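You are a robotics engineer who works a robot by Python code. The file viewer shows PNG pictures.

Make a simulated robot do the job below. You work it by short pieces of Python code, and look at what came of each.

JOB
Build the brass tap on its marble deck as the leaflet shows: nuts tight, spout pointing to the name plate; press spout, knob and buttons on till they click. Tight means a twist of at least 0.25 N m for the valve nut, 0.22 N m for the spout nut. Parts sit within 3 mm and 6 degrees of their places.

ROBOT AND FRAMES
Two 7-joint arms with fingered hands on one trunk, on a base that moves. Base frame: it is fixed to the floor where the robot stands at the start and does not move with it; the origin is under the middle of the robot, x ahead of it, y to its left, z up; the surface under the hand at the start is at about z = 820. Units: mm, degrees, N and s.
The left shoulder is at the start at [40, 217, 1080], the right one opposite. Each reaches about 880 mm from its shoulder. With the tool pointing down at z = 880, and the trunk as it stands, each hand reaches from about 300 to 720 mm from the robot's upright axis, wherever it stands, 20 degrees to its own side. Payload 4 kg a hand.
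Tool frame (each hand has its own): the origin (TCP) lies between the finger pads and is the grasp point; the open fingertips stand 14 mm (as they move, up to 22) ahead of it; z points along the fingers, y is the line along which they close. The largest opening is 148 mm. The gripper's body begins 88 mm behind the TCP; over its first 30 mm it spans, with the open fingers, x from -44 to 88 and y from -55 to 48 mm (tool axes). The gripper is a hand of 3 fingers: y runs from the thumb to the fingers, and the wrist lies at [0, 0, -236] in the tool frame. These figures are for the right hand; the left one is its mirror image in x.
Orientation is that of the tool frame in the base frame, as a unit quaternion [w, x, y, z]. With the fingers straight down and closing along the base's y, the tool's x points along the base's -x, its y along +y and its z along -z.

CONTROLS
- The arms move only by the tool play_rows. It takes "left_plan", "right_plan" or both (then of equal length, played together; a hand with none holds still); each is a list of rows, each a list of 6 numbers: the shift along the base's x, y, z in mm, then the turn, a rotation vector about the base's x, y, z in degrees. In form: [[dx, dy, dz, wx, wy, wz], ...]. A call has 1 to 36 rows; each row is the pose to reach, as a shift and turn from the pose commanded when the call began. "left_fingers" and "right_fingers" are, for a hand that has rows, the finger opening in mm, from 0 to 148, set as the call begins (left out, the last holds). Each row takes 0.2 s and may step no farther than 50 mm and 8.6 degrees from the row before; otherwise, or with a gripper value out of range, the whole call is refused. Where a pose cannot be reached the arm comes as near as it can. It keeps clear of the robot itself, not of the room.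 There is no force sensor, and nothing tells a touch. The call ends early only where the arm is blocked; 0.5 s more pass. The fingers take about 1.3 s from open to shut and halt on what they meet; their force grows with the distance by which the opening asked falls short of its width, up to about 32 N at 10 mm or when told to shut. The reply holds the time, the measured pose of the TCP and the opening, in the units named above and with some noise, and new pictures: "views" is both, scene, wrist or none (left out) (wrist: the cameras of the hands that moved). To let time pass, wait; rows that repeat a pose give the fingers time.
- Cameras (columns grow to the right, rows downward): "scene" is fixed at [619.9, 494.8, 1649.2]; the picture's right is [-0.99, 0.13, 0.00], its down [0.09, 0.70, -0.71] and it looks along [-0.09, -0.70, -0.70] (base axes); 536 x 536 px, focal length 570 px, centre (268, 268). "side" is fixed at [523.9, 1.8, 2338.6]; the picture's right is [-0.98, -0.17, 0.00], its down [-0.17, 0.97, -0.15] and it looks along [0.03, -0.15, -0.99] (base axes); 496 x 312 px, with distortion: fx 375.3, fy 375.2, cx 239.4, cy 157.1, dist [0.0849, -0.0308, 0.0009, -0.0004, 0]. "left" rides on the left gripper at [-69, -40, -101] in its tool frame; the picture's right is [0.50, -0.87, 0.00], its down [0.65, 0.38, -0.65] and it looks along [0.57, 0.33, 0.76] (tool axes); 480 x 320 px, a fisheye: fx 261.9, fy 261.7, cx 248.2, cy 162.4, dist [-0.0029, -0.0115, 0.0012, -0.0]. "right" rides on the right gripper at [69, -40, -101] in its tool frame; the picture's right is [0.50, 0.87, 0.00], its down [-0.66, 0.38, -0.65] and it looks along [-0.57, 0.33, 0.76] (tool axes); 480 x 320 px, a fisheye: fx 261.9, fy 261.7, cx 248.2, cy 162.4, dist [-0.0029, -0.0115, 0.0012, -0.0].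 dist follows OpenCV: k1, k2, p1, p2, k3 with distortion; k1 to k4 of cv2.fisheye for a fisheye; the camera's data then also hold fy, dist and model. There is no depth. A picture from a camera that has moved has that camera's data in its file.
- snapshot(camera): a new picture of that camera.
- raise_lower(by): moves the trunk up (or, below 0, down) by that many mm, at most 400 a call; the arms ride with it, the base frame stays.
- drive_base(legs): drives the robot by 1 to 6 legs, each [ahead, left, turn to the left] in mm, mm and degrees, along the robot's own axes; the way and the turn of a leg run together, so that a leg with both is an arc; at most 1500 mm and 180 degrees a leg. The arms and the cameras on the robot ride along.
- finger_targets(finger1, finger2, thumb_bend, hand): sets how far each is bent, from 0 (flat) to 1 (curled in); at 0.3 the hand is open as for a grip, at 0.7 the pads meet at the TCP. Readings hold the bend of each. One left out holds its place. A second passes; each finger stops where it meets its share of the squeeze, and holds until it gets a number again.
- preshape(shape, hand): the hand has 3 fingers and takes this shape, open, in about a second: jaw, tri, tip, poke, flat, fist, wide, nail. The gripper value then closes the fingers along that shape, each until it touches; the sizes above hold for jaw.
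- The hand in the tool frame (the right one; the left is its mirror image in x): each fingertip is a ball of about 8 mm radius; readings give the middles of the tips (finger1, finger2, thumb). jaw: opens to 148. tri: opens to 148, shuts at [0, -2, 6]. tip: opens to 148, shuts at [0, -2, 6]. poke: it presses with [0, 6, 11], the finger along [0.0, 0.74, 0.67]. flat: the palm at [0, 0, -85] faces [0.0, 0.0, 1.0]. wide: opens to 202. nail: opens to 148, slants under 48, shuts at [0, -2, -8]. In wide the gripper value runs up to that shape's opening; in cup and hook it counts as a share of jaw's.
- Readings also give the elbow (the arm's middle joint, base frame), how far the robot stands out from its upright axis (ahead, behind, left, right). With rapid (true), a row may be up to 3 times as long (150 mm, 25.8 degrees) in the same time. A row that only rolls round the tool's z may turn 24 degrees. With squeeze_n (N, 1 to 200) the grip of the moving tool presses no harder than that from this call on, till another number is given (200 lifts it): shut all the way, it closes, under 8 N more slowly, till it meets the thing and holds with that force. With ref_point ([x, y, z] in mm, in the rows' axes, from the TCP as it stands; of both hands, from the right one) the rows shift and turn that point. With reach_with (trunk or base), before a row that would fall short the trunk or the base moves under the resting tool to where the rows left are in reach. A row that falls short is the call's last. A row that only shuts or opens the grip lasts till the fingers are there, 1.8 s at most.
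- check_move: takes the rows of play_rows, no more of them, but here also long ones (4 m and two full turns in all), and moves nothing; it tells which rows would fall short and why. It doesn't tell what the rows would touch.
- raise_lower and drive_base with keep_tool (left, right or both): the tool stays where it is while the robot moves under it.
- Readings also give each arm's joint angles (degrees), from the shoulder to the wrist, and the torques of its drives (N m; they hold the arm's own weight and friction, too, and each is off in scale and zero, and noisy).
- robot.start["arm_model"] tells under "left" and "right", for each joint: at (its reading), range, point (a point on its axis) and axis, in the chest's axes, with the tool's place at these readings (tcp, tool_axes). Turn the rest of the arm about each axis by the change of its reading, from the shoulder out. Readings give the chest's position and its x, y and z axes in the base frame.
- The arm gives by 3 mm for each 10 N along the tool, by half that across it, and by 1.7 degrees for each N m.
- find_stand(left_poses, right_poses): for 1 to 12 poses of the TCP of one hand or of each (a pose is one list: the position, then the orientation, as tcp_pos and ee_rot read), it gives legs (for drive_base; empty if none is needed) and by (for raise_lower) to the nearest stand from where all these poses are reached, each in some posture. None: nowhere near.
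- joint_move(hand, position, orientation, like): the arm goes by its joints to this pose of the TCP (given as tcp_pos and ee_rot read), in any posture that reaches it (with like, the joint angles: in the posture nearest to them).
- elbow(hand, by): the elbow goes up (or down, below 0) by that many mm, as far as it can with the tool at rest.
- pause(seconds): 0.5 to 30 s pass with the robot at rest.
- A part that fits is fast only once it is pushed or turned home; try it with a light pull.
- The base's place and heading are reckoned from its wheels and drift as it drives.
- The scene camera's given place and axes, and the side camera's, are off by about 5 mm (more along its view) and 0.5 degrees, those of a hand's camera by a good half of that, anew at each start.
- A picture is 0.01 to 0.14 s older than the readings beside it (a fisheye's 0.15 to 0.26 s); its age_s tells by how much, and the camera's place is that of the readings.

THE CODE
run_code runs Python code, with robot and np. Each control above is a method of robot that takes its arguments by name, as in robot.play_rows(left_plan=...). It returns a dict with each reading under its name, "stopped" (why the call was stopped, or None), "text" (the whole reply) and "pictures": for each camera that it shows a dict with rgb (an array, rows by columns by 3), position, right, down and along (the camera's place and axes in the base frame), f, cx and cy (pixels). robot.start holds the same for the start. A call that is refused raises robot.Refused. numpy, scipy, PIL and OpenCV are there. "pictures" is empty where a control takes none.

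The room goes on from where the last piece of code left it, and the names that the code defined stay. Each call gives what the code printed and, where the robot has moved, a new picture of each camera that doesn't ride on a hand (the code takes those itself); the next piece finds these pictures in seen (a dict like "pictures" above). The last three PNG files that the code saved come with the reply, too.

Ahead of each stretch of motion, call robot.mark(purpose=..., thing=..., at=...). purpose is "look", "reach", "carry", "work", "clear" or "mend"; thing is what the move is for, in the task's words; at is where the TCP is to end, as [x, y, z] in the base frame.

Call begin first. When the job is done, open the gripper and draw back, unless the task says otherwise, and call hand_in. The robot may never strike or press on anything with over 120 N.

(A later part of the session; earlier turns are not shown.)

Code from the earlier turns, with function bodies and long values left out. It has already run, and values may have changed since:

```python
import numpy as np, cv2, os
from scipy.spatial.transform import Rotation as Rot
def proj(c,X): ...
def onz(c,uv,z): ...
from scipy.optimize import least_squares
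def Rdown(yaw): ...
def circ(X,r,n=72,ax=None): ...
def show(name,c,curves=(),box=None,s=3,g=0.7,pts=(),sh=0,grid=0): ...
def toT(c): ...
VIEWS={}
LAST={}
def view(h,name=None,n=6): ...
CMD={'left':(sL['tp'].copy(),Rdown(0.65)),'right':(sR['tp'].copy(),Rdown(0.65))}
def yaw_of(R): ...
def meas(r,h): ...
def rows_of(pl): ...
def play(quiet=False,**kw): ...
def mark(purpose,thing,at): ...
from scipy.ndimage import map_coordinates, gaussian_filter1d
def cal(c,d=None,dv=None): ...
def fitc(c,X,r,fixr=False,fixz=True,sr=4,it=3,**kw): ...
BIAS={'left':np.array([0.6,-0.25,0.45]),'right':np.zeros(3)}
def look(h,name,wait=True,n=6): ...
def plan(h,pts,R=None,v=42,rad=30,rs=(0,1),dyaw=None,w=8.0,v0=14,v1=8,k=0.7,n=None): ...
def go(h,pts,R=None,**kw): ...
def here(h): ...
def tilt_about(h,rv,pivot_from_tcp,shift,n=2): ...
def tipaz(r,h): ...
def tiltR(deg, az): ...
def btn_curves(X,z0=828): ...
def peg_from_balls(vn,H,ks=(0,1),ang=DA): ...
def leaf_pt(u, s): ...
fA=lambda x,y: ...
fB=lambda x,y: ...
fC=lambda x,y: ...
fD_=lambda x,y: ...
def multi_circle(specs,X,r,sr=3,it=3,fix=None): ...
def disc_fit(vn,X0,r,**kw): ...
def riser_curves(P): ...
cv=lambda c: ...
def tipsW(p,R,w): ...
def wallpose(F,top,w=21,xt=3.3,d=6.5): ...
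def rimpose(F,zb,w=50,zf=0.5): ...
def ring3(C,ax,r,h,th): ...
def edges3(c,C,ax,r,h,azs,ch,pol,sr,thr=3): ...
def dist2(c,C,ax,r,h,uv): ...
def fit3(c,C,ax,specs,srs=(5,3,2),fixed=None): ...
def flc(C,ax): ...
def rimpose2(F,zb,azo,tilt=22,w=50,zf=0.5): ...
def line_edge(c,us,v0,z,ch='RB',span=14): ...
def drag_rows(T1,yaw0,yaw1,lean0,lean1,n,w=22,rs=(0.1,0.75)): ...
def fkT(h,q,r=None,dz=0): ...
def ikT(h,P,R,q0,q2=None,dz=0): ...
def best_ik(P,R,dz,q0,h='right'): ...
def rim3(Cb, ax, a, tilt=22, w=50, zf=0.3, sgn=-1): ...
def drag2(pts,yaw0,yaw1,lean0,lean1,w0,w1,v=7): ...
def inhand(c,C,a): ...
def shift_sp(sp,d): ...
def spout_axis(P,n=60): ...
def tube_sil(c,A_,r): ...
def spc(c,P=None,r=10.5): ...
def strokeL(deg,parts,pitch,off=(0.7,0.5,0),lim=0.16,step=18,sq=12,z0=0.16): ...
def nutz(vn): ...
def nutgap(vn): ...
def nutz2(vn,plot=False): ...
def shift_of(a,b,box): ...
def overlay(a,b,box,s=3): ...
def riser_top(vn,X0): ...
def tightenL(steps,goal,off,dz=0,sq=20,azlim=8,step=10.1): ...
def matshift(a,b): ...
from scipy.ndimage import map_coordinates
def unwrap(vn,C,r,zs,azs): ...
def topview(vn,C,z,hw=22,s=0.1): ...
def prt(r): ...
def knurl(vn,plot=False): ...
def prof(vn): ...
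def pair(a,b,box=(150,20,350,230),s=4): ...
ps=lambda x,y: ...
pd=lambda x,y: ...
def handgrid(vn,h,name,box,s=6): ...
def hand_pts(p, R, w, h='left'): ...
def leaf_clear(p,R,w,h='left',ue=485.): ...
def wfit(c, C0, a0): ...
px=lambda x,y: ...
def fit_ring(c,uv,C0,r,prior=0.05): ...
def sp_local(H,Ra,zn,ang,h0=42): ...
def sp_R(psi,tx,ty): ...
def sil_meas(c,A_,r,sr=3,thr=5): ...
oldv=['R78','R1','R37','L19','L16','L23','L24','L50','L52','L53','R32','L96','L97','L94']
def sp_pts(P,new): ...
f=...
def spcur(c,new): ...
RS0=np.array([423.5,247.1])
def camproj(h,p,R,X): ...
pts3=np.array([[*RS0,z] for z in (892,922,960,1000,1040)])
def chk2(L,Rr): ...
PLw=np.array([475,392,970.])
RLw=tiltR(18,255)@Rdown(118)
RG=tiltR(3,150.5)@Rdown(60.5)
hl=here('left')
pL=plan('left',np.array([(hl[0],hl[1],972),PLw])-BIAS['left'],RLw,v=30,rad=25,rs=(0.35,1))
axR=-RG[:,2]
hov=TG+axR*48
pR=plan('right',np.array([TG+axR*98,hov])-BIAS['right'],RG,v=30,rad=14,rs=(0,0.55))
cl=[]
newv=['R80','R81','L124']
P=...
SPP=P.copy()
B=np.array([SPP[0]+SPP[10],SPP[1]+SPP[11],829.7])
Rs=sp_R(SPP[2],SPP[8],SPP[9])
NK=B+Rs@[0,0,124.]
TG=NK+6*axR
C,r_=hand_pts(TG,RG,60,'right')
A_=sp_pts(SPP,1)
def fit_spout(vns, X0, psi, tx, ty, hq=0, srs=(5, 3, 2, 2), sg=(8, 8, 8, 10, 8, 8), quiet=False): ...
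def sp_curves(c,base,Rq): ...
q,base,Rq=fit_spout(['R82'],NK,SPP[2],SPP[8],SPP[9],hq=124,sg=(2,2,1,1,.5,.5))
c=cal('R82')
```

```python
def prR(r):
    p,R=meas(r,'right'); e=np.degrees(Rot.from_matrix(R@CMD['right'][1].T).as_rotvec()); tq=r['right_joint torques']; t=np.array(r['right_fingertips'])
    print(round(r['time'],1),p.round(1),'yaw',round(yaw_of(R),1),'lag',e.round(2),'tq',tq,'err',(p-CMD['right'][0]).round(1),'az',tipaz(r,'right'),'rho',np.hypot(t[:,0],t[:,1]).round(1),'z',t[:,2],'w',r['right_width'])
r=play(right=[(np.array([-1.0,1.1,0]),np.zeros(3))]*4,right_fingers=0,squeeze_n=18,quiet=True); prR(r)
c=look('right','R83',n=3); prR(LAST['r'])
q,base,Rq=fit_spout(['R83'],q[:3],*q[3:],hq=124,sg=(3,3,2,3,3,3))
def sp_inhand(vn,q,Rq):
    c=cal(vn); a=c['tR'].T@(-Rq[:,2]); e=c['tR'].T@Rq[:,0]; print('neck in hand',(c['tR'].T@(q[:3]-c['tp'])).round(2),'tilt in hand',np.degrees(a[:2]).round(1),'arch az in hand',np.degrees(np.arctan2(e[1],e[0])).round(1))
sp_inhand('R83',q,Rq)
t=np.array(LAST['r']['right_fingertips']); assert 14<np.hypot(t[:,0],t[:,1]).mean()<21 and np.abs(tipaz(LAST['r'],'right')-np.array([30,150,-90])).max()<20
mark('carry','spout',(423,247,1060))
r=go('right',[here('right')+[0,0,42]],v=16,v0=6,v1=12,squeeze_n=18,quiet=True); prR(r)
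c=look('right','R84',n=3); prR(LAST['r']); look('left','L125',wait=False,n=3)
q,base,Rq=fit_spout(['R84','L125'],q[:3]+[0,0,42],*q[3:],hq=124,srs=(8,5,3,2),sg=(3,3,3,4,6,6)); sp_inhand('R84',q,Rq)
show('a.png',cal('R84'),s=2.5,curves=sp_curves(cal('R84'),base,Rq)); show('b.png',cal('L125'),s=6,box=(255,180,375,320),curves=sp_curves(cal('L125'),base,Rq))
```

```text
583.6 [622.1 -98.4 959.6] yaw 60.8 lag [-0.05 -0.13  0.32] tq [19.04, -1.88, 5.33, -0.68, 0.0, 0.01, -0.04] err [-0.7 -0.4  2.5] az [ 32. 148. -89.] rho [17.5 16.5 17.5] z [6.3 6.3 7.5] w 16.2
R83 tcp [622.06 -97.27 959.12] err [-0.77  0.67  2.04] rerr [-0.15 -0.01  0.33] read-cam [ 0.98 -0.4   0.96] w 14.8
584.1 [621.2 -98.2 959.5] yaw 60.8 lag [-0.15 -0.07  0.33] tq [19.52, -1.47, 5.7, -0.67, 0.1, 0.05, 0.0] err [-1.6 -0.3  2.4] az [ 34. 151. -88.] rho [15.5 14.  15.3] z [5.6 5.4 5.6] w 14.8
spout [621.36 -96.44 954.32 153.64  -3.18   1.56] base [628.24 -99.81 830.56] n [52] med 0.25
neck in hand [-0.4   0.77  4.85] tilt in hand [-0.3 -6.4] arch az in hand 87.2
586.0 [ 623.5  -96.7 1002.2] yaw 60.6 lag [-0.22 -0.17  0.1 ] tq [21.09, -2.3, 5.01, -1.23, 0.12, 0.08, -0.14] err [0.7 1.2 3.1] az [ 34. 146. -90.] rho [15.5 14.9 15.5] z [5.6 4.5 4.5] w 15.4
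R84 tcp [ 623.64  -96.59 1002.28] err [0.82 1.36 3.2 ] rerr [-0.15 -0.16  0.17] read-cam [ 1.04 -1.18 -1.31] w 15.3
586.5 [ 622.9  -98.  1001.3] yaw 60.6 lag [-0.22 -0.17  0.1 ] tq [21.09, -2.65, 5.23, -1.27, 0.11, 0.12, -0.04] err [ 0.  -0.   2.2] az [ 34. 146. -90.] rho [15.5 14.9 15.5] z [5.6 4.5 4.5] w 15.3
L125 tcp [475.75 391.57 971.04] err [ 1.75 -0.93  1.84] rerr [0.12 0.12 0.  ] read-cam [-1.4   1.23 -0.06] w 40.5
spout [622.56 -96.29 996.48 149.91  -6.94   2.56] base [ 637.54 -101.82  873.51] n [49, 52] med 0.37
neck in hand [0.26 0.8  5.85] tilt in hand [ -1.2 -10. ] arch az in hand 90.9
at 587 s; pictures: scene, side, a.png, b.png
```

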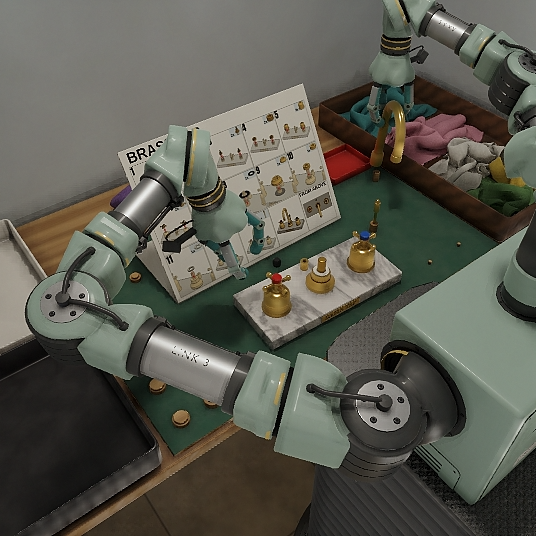

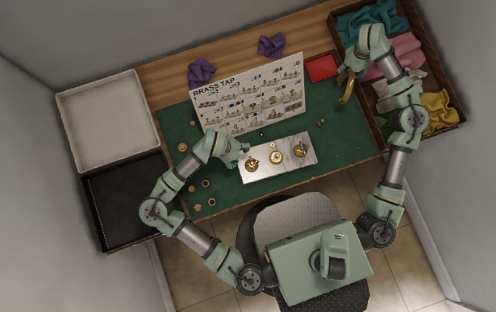

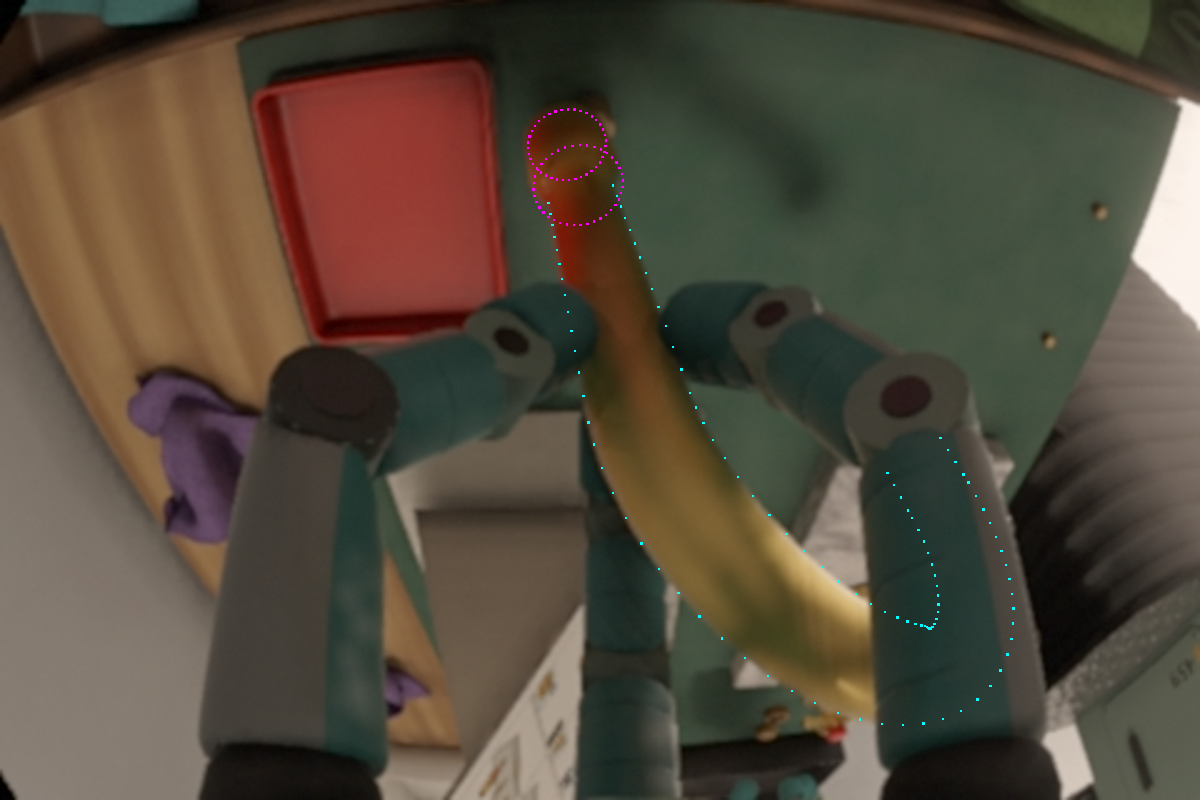

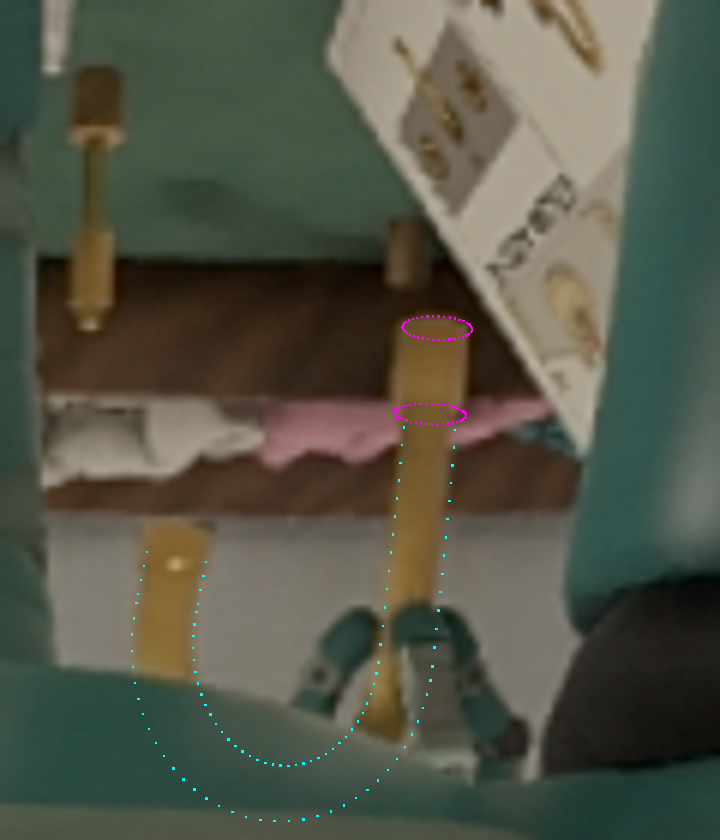

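```python
c=cal('R84'); Rin=c['tR'].T@Rq; pin=c['tR'].T@(base-c['tp'])
extra=Rot.from_rotvec(np.radians([1.0,0,0])).as_matrix()   # expected further creep
print('tilt with extra',np.degrees((extra@-Rin[:,2])[:2]).round(1))
Rin2=extra@Rin; pin2=np.array([0,0,6.])+extra@(pin-[0,0,6.])
Rd=sp_R(177,0,0)@Rin2.T; tgt=np.array([*RS0,934.])-Rd@pin2; print(tgt.round(1),yaw_of(Rd),np.degrees(Rd[:2,2]).round(1))
BIAS['right']=np.array([-0.5,0.3,2.0]); h0=here('right')
pts=[(612,-78,1074),(440,218,1074),tgt]
pl=plan('right',np.array(pts)-BIAS['right'],Rd,v=42,rad=30,rs=(0.1,0.85),v0=14,v1=7,k=0.5)
for s,rv in pl:
    R=Rot.from_rotvec(rv).as_matrix()@CMD['right'][1]; print((h0+s+R@pin2).round(),leaf_clear(h0+s,R,16,'right')[0],end='; ')
print(robot.check_move(right_plan=rows_of(pl))['text'])
```

```text
tilt with extra [ -1.2 -11. ]
[ 425.4  247.4 1063.6] 87.60557526535005 [-11.1  -0.8]
[ 636. -101.  884.] 111.0; [633. -95. 903.] 113.5; [627. -84. 932.] 119.7; [606. -51. 945.] 118.6; [584. -15. 945.] 114.0; [562.  21. 945.] 106.6; [539.  57. 945.] 110.8; [516.  92. 944.] 125.9; [494. 128. 944.] 142.1; [471. 163. 944.] 158.4; [450. 197. 944.] 174.3; [438. 220. 942.] 183.7; [430. 233. 938.] 188.3; [426. 242. 936.] 190.6; [424. 247. 934.] 191.9; every row is in reach
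right fingertips at the last pose, as now bent (base frame): [[409.0, -243.0, 1059.0], [431.0, -233.0, 1060.0], [431.0, -258.0, 1055.0]]
at 587 s; pictures: scene, side
```

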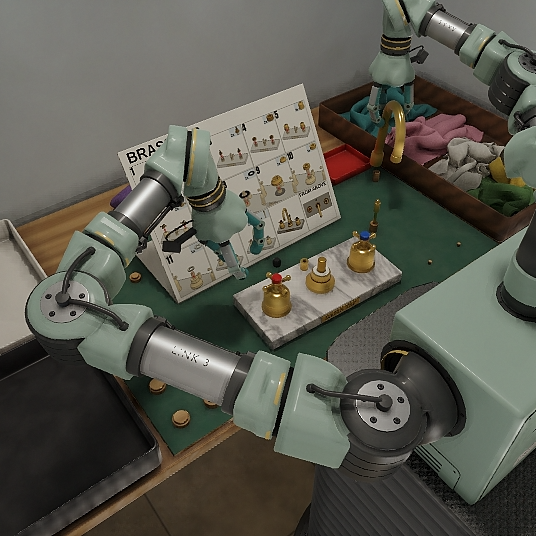

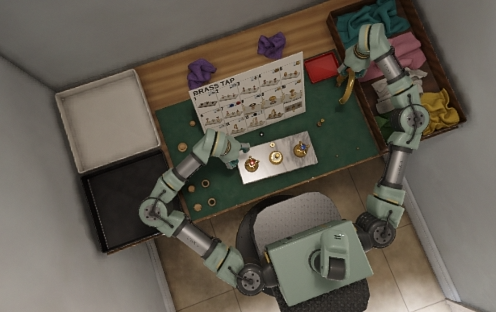

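```python
mark('carry','spout',tgt)
r=play(right=pl,squeeze_n=25,quiet=True); prR(r)
c=look('right','R85',n=3); prR(LAST['r']); look('left','L126',wait=False,n=3)
c=cal('R85'); Rq0=c['tR']@Rin2; X0=c['tp']+c['tR']@[0.3,0.8,5.8]
def R2p(Rq): 
    a=Rq[:,2]; tx,ty=np.degrees(a[0]),np.degrees(a[1]); e=sp_R(0,tx,ty).T@Rq[:,0]; return np.degrees(np.arctan2(e[1],e[0]))%360,tx,ty
q,base,Rq=fit_spout(['R85','L126'],X0,*R2p(Rq0),hq=124,srs=(8,5,3,2),sg=(3,3,3,4,6,6)); sp_inhand('R85',q,Rq)
ris=lambda:[circ([*RS0,922.2],6.4),circ([*RS0,894.1],15)]
show('a.png',cal('R85'),s=5,box=(160,0,400,200),curves=sp_curves(cal('R85'),base,Rq)+ris()); show('b.png',cal('L126'),s=6,box=(120,130,270,300),curves=sp_curves(cal('L126'),base,Rq)+ris())
```

```text
590.9 [ 425.   248.8 1063.1] yaw 87.7 lag [-0.23 -0.1   0.09] tq [19.16, 1.08, 6.36, -2.23, 0.34, 0.29, -0.09] err [-1.   1.7  1.5] az [ 32. 146. -90.] rho [15.8 12.5 14.8] z [5.9 4.6 6.3] w 15.5
R85 tcp [ 424.09  250.25 1063.54] err [-1.84  3.14  1.95] rerr [-0.17 -0.04  0.  ] read-cam [ 3.89 -1.08 -0.23] w 15.5
591.4 [ 425.   248.9 1063.2] yaw 87.5 lag [-0.24 -0.1  -0.02] tq [18.88, 0.72, 6.37, -2.25, 0.34, 0.25, -0.06] err [-0.9  1.8  1.6] az [ 32. 146. -90.] rho [15.8 12.5 14.8] z [5.9 4.6 6.3] w 15.5
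L126 tcp [475.04 393.16 970.25] err [1.04 0.66 1.05] rerr [ 0.    0.16 -0.01] read-cam [ 0.36  0.58 -0.91] w 40.5
spout [ 423.8   248.42 1058.03  177.54    1.92   -0.42] base [419.63 249.33 934.1 ] n [47, 19] med 0.33
neck in hand [ 1.71 -0.84  5.49] tilt in hand [-1.7 -9.1] arch az in hand 90.3
at 591 s; pictures: scene, side, a.png, b.png
```

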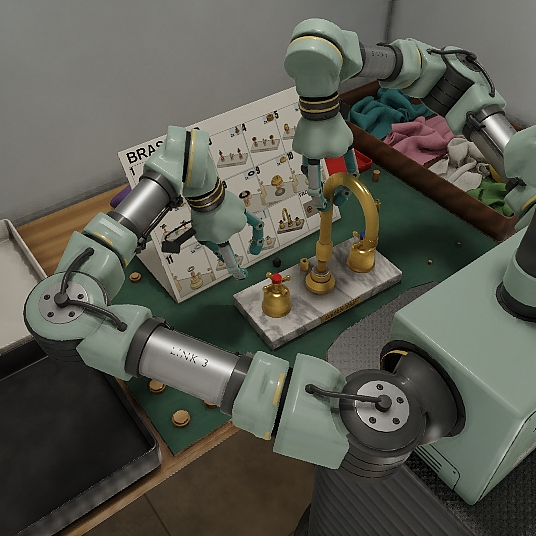

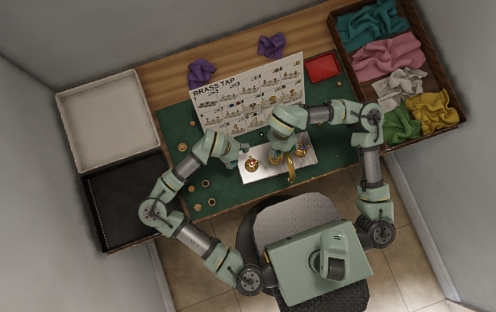

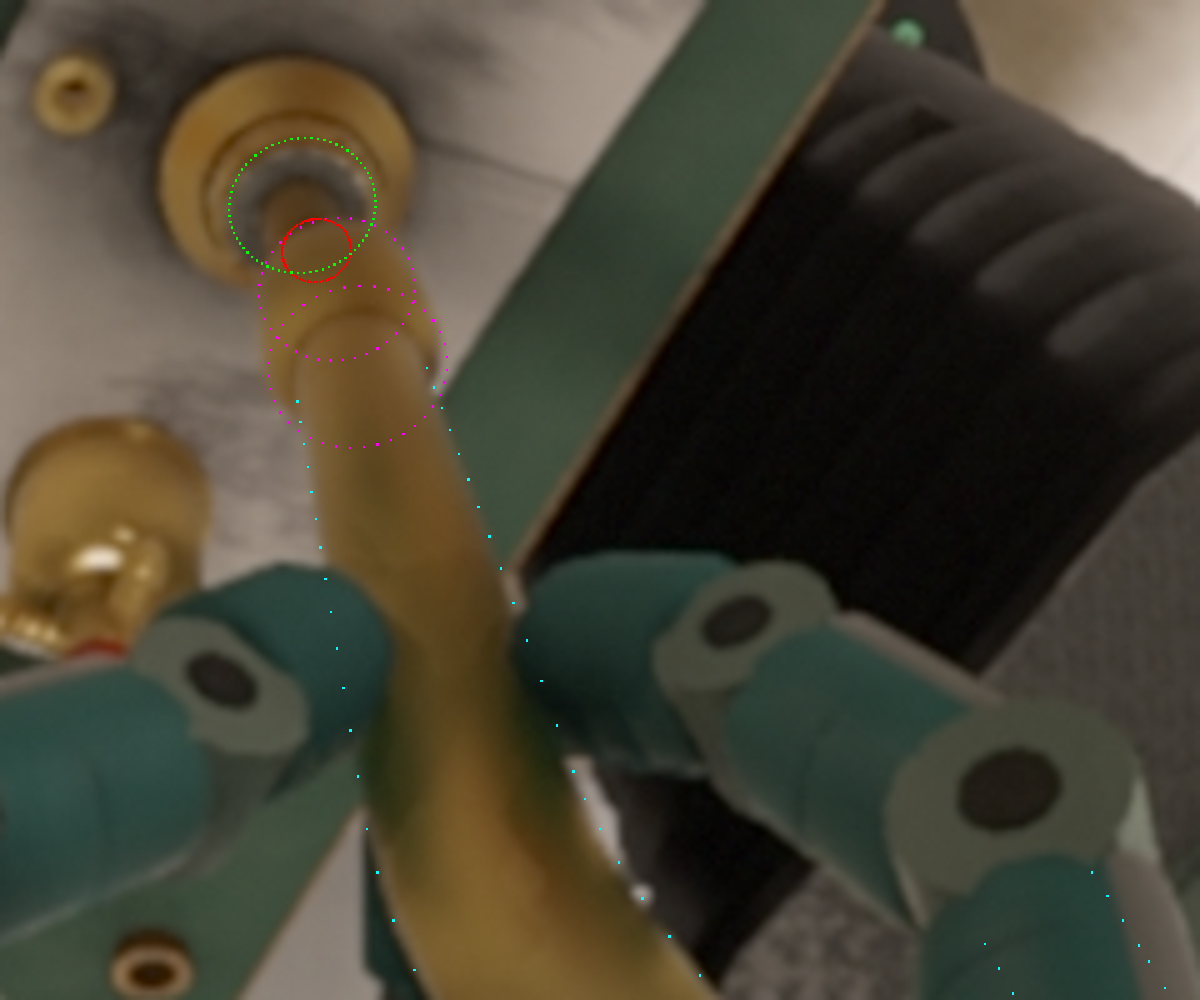

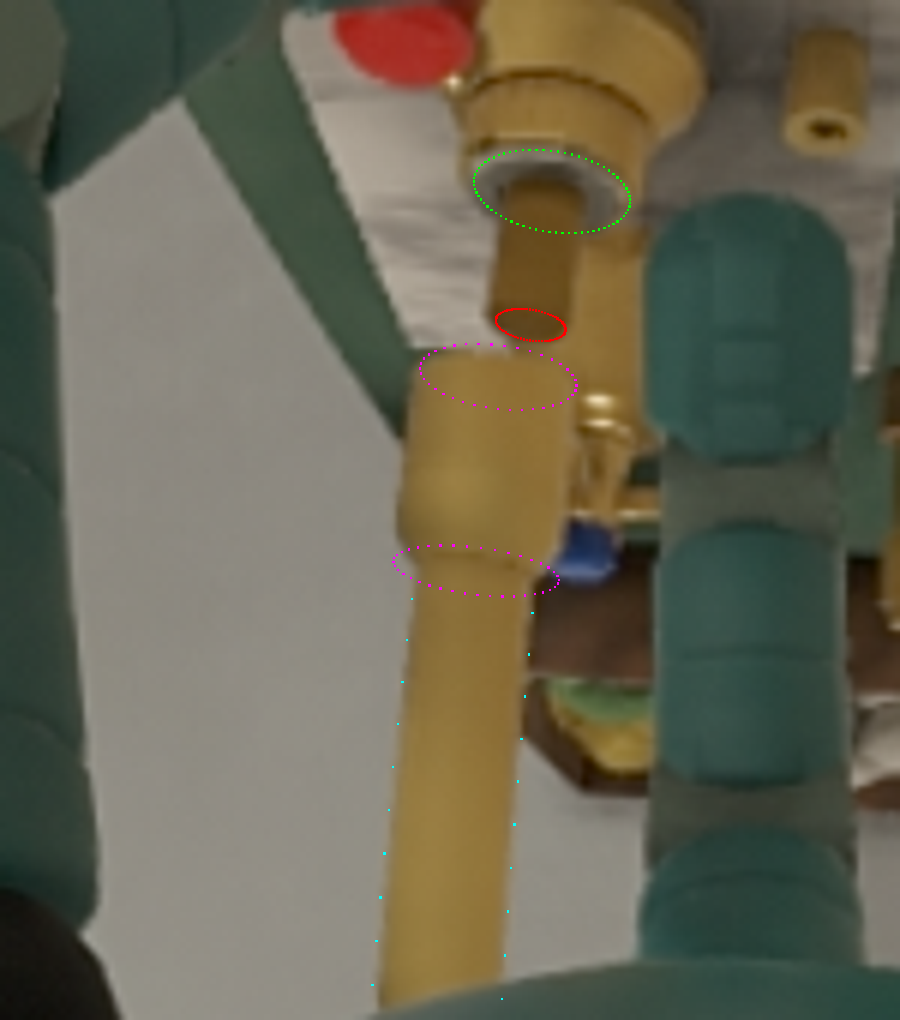

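```python
def regist(vn,verbose=True):
    c=cal(vn)
    if c['cam']=='right':
        F,rf,uv,e=fitc(c,[*RS0,861.0],29,ch=(1,0,-1),pol=-1,sr=4,arc=(-125,125),n=96,thr=2)
        G,rg,uvg,eg=fitc(c,[475.3,245,876.4],8,ch=(1,0,-1),pol=-1,sr=4,arc=(90,270),n=48,thr=2,fixr=True)
        print(vn,'flange',F.round(2),round(rf,2),len(uv),round(e,2),'guide',G.round(2),len(uvg),'cam',c['position'].round()); return F
    else:
        A_=np.array([[*RS0,z] for z in np.linspace(901,918,8)]); o=sil_meas(c,A_,7.7,sr=3,thr=3)
        def g(p):
            sl=[proj(c,x) for x in tube_sil(c,A_+[p[0],p[1],0],p[2])]; return np.r_[[(sl[k][i]-u)@n for k,i,u,n in o],0.05*p[:2],0.2*(p[2]-7.7)]
        s=least_squares(g,[0,0,7.7],loss='cauchy',f_scale=0.5); print(vn,'riser',s.x.round(2),len(o),np.median(np.abs(s.fun)).round(2),'cam',c['position'].round()); return s.x
for vn in ['L124','L125','L126','R85']: regist(vn)
for vn in ['L106','L114','L116','L121','L123']:
    F,rf,uv,e=fitc(cal(vn),[*RS0,861.0],29,ch=(1,0,-1),pol=-1,sr=6,arc=(-100,100),n=96,thr=2); print(vn,F.round(2),round(rf,2),len(uv),round(e,2))
for vn in ['R85','L126']:
    qq,bb,RR=fit_spout([vn],q[:3],*q[3:],hq=124,srs=(2,2),sg=(1.5,1.5,1,2,1,1))
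S=view('scene','S21',8); show('a.png',cal('S21'),box=(295,215,355,305),s=11,sh=0.7,curves=sp_curves(cal('S21'),base,Rq)+[circ([*RS0,922.2],6.4,24),circ([*RS0,894.1],15,24),circ([*RS0,861],29,32)])
```

```text
L124 riser [-0.48  0.1   7.68] 16 0.06 cam [ 488.  495. 1047.]
L125 riser [-0.3   0.05  7.67] 16 0.09 cam [ 488.  495. 1047.]
L126 riser [-1.    0.23  7.76] 16 0.13 cam [ 487.  496. 1046.]
R85 flange [422.15 250.77 861.  ] 28.75 67 0.09 guide [475.29 246.37 876.4 ] 25 cam [ 482.  182. 1156.]
L106 [425.28 241.9  861.  ] 31.86 23 0.28
L114 [418.54 246.69 861.  ] 29.69 30 0.13
L116 [423.68 246.77 861.  ] 26.05 21 0.21
L121 [423.15 245.09 861.  ] 29.09 53 0.14
L123 [422.86 242.38 861.  ] 30.14 33 0.18
spout [ 423.66  248.65 1057.59  177.43    2.62   -1.06] base [418.   250.95 933.75] n [45] med 0.32
spout [ 423.98  247.89 1058.02  177.54    2.12   -0.34] base [419.39 248.63 934.11] n [19] med 0.4
at 591 s; pictures: a.png
```

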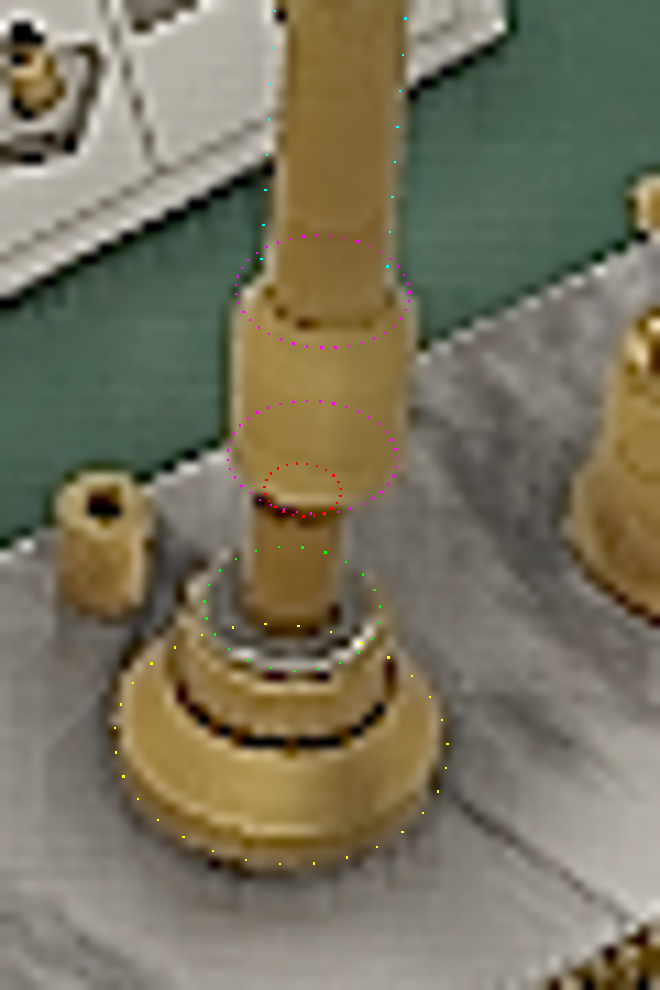

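```python
def sp_move(tx,ty,dpsi,shift,n=3,hb=130):
    # take away the tilt (tx,ty), turn by dpsi, and shift the socket's mouth by shift
    rv=np.radians([ty,-tx,dpsi]); c=VIEWS[lastR]; piv=base-c['tp']; return tilt_about('right',rv,piv,shift,n)
lastR='R85'
pl=sp_move(2.1,-0.5,-0.5,(3.3,-0.4,-8)); print(pl[-1])
mark('carry','spout',here('right')+pl[-1][0])
r=play(right=pl,squeeze_n=25,quiet=True); prR(r)
def sp_meas(rn,ln,dz,show_=True):
    global q,base,Rq,lastR
    c0=VIEWS[lastR]; Rin=c0['tR'].T@Rq; pin=c0['tR'].T@(q[:3]-c0['tp'])
    look('right',rn,n=3); look('left',ln,wait=False,n=3); c=VIEWS[rn]; lastR=rn
    q,base,Rq=fit_spout([rn,ln],c['tp']+c['tR']@pin,*R2p(c['tR']@Rin),hq=124,srs=(5,3,2),sg=(3,3,3,4,6,6)); sp_inhand(rn,q,Rq)
    ql,bl,_=fit_spout([ln],q[:3],*q[3:],hq=124,srs=(2,2),sg=(1.5,1.5,1,2,1,1),quiet=True); qr,br,_=fit_spout([rn],q[:3],*q[3:],hq=124,srs=(2,2),sg=(1.5,1.5,1,2,1,1),quiet=True)
    if show_:
        show('a.png',cal(rn),s=6,box=(170,0,320,150),curves=sp_curves(cal(rn),base,Rq)+ris()); show('b.png',cal(ln),s=7,box=(150,130,270,270),curves=sp_curves(cal(ln),base,Rq)+ris(),sh=0.5)
    return bl,br
bl,br=sp_meas('R86','L127',-8)
a=regist('L127'); F=regist('R86')
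eL=np.array([0.968,-0.249]); eR=np.array([0.743,0.669]); dl=(bl[:2]-RS0-a[:2])@eL; dr=(br[:2]-F[:2])@eR+0.7
print('lateral',dl.round(2),dr.round(2),'offset',np.linalg.solve(np.array([eL,eR]),[dl,dr]).round(2))
S=view('scene','S22',8); show('c.png',cal('S22'),box=(295,215,355,305),s=11,sh=0.7,curves=sp_curves(cal('S22'),np.r_[RS0,base[2]],sp_R(177,0,0))+[circ([*RS0,894.1],15,24),circ([*RS0,861],29,32)])
```

```text
(array([-1.433,  0.712, -7.936]), array([-0.009, -0.037, -0.009]))
592.6 [ 423.1  247.5 1055.6] yaw 87.0 lag [-0.24 -0.02  0.04] tq [18.18, 0.43, 6.34, -2.58, 0.21, 0.16, -0.03] err [-1.4 -0.3  1.9] az [ 32. 146. -90.] rho [15.8 12.5 14.8] z [5.9 4.6 6.3] w 15.5
R86 tcp [ 424.29  249.13 1056.1 ] err [-0.21  1.31  2.44] rerr [-0.2   0.1   0.07] read-cam [ 0.46 -1.29 -0.83] w 15.5
L127 tcp [475.02 393.12 970.25] err [1.02 0.62 1.05] rerr [ 0.    0.16 -0.01] read-cam [ 0.31  0.49 -0.91] w 40.5
spout [ 423.66  248.04 1049.56  176.31    0.27    0.16] base [423.08 247.69 925.56] n [45, 21] med 0.31
neck in hand [ 0.91 -0.46  6.58] tilt in hand [-1.6 -8.8] arch az in hand 91.1
L127 riser [-1.01  0.23  7.75] 16 0.1 cam [ 487.  496. 1046.]
R86 flange [422.81 250.27 861.  ] 28.87 67 0.08 guide [476.23 245.96 876.4 ] 25 cam [ 478.  181. 1151.]
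lateral 0.32 -0.72 offset [ 0.04 -1.12]
at 593 s; pictures: scene, side, a.png, b.png, c.png
```

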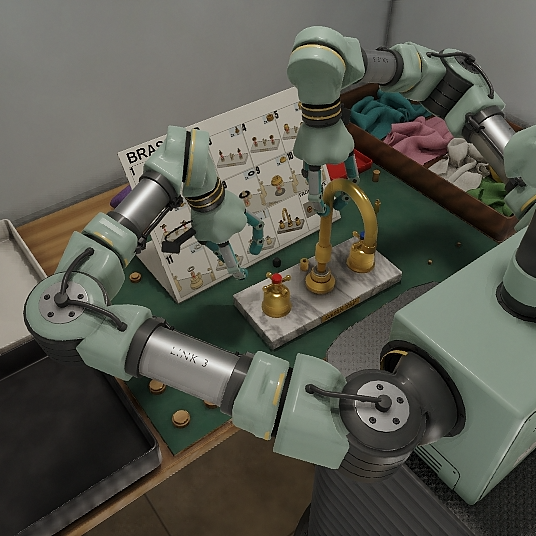

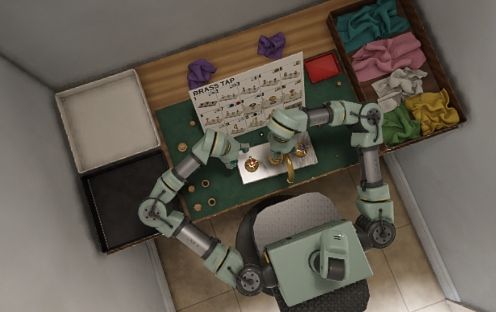

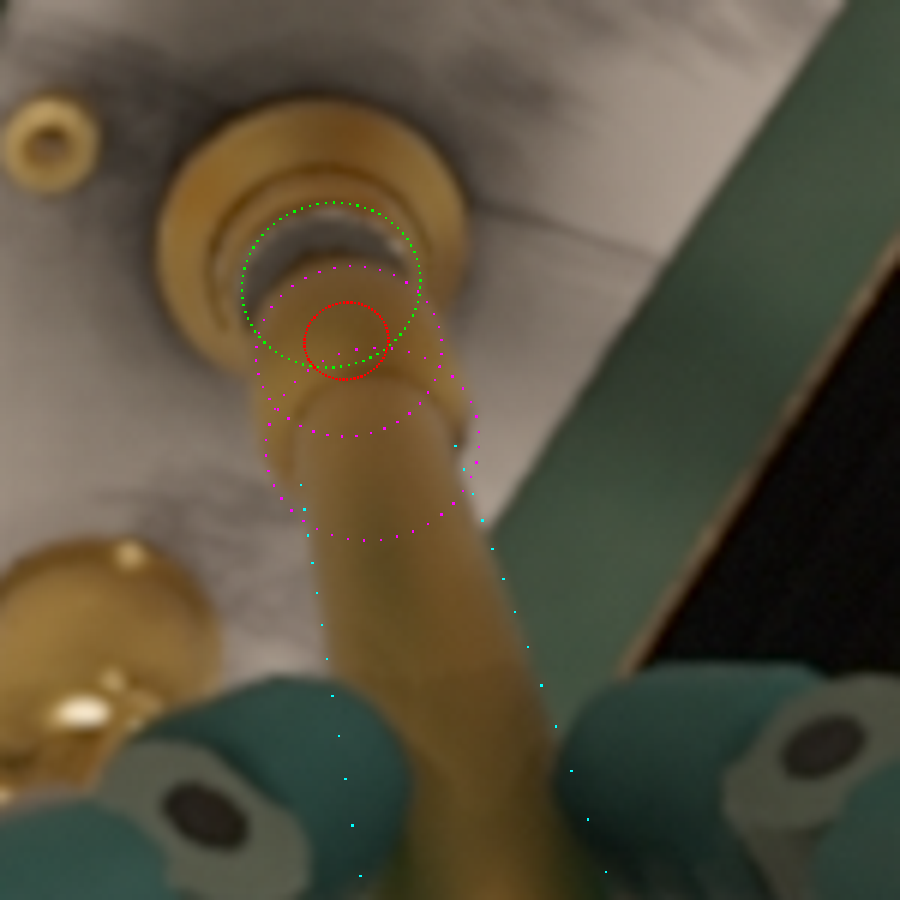

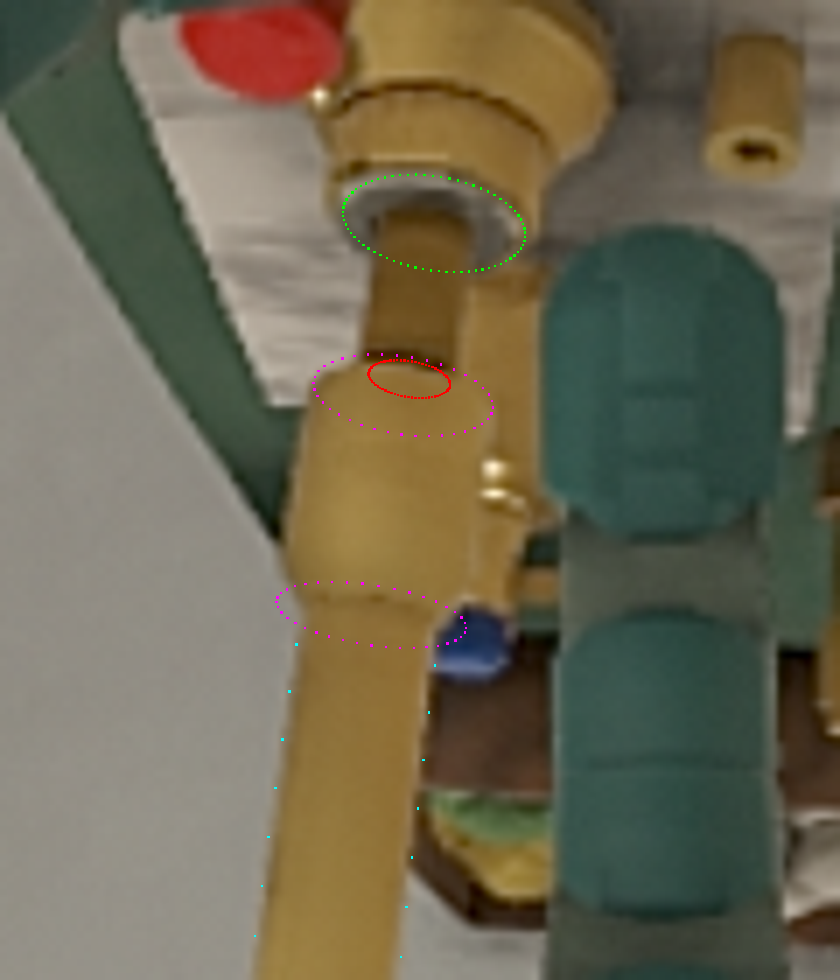

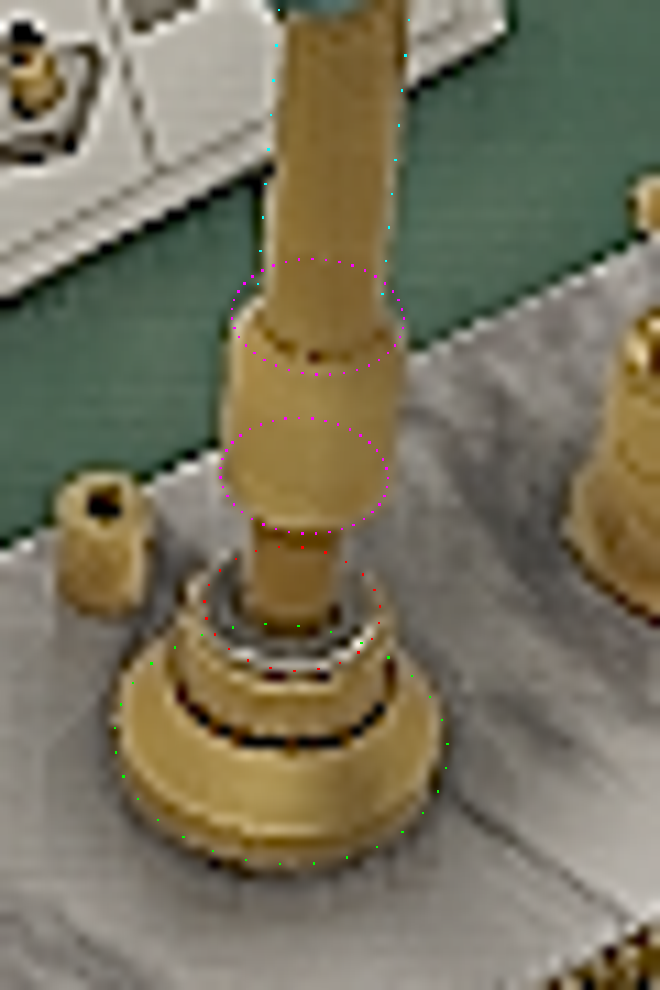

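```python
mark('carry','spout',here('right')+[0,0.7,-11])
r=play(right=[(np.array([0,0.7,-z]),np.zeros(3)) for z in (1.5,3.5,6,8.5,11)],squeeze_n=25,quiet=True); prR(r)
bl,br=sp_meas('R87','L128',-11); prR(LAST['r'])
```

```text
594.8 [ 423.6  248.1 1044.4] yaw 87.0 lag [-0.21  0.09  0.03] tq [18.03, 0.88, 6.57, -1.96, 0.29, 0.22, -0.04] err [-0.9 -0.4  1.7] az [ 33. 154. -93.] rho [13.3 11.7 13.8] z [5.4 3.5 5.5] w 15.0
R87 tcp [ 423.44  249.42 1044.23] err [-1.06  0.9   1.58] rerr [-0.19  0.12  0.03] read-cam [ 2.51 -0.98  0.61] w 14.9
L128 tcp [475.07 393.21 970.19] err [1.07 0.71 0.99] rerr [ 0.    0.16 -0.01] read-cam [ 0.31  0.5  -0.82] w 40.5
spout [ 423.77  248.38 1037.18  174.6     0.35   -0.03] base [423.03 248.45 913.19] n [47, 22] med 0.36
neck in hand [ 0.8  -1.49  6.93] tilt in hand [-1.8 -8.7] arch az in hand 92.7
595.3 [ 423.6  248.1 1044.4] yaw 87.0 lag [-0.21  0.09  0.03] tq [18.55, 0.92, 6.61, -2.05, 0.31, 0.31, -0.05] err [-0.9 -0.4  1.7] az [ 33. 154. -93.] rho [13.3 11.7 13.8] z [5.4 3.5 5.5] w 14.9
at 595 s; pictures: scene, side, a.png, b.png
```

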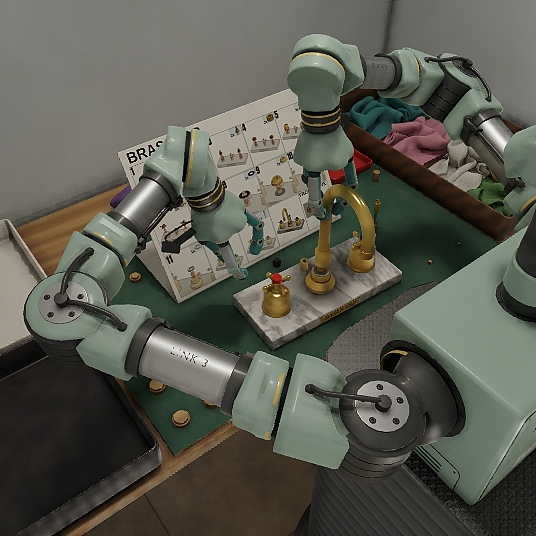

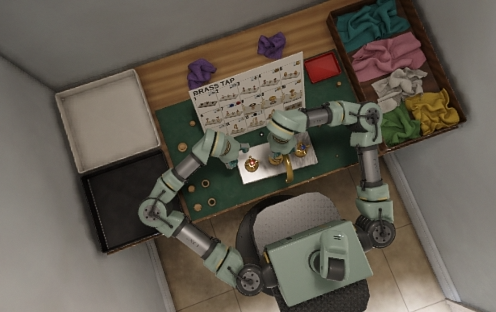

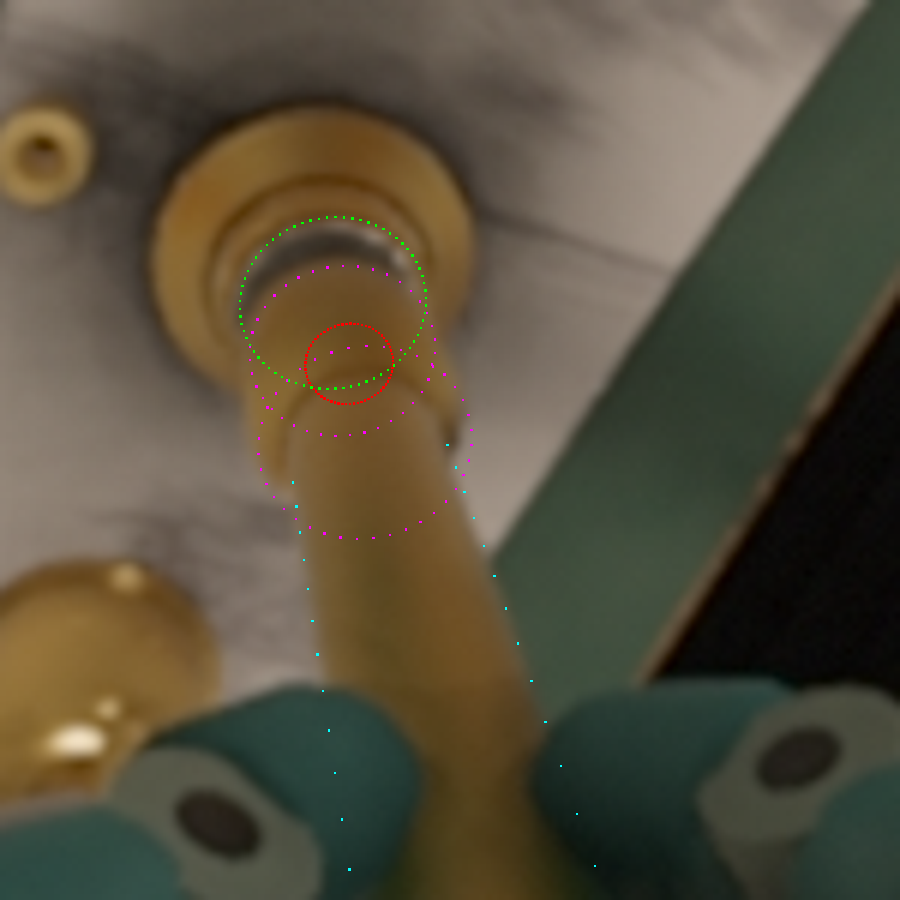

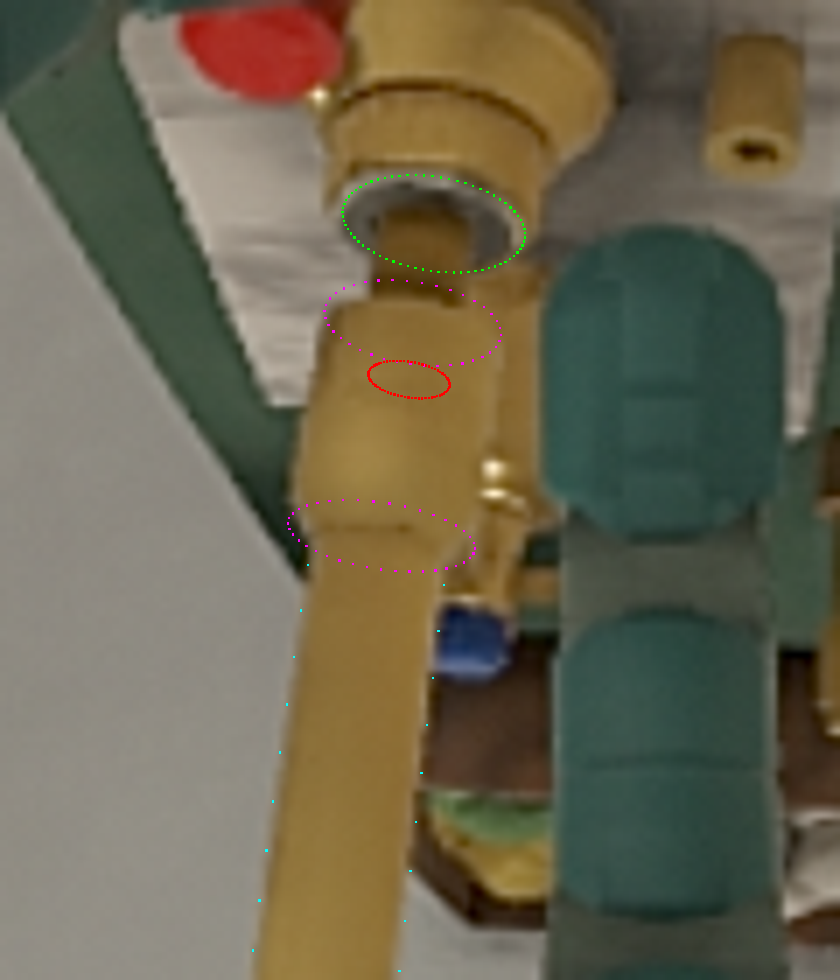

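```python
def line_on(vn,P0,P1,z,n=24,sr=4,pol=0):
    c=cal(vn); img=np.asarray(c['rgb'],float)@np.array([1,-0.6,0.6]); P=np.array([np.r_[np.array(P0)*(1-f)+np.array(P1)*f,z] for f in np.linspace(0,1,n)]); u=proj(c,P)
    t=np.gradient(u,axis=0); t/=np.linalg.norm(t,axis=1,keepdims=True); nn=np.stack([t[:,1],-t[:,0]],1); s=np.arange(-sr-2,sr+2.01,0.1); out=[]
    for i in range(n):
        p=u[i]+s[:,None]*nn[i]-0.5; pr=sum(map_coordinates(img,[p[:,1]+k*t[i,1],p[:,0]+k*t[i,0]],order=1,mode='nearest') for k in(-1,0,1))/3
        g=np.abs(gaussian_filter1d(pr,6,order=1)); j=np.argmax(np.where(np.abs(s)<=sr,g,-1)); out.append(onz(c,u[i]+s[j]*nn[i],z))
    o=np.array(out); ok=np.ones(n,bool)
    for k in range(4):
        a=np.polyfit(o[ok,1],o[ok,0],1); e=o[:,0]-np.polyval(a,o[:,1]); ok=np.abs(e)<max(0.5,2*np.median(np.abs(e)))
    return -np.degrees(np.arctan(a[0])),np.polyval(a,247),ok.sum(),np.std(e[ok])
c=cal('L124')
print([onz(c,(x/2.5,y/2.5),856.7).round(1) for x,y in [(320,62),(718,50),(668,470),(472,468)]])
show('a.png',cal('S22'),box=(225,225,410,355),s=6,sh=0.7); show('b.png',cal('R87'),s=2.5)
```

```text
[array([367.3, 404.4, 856.7]), array([500.5, 398.4, 856.7]), array([487.7, 108.3, 856.7]), array([352.1,  97.7, 856.7])]
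at 595 s; pictures: a.png, b.png
```

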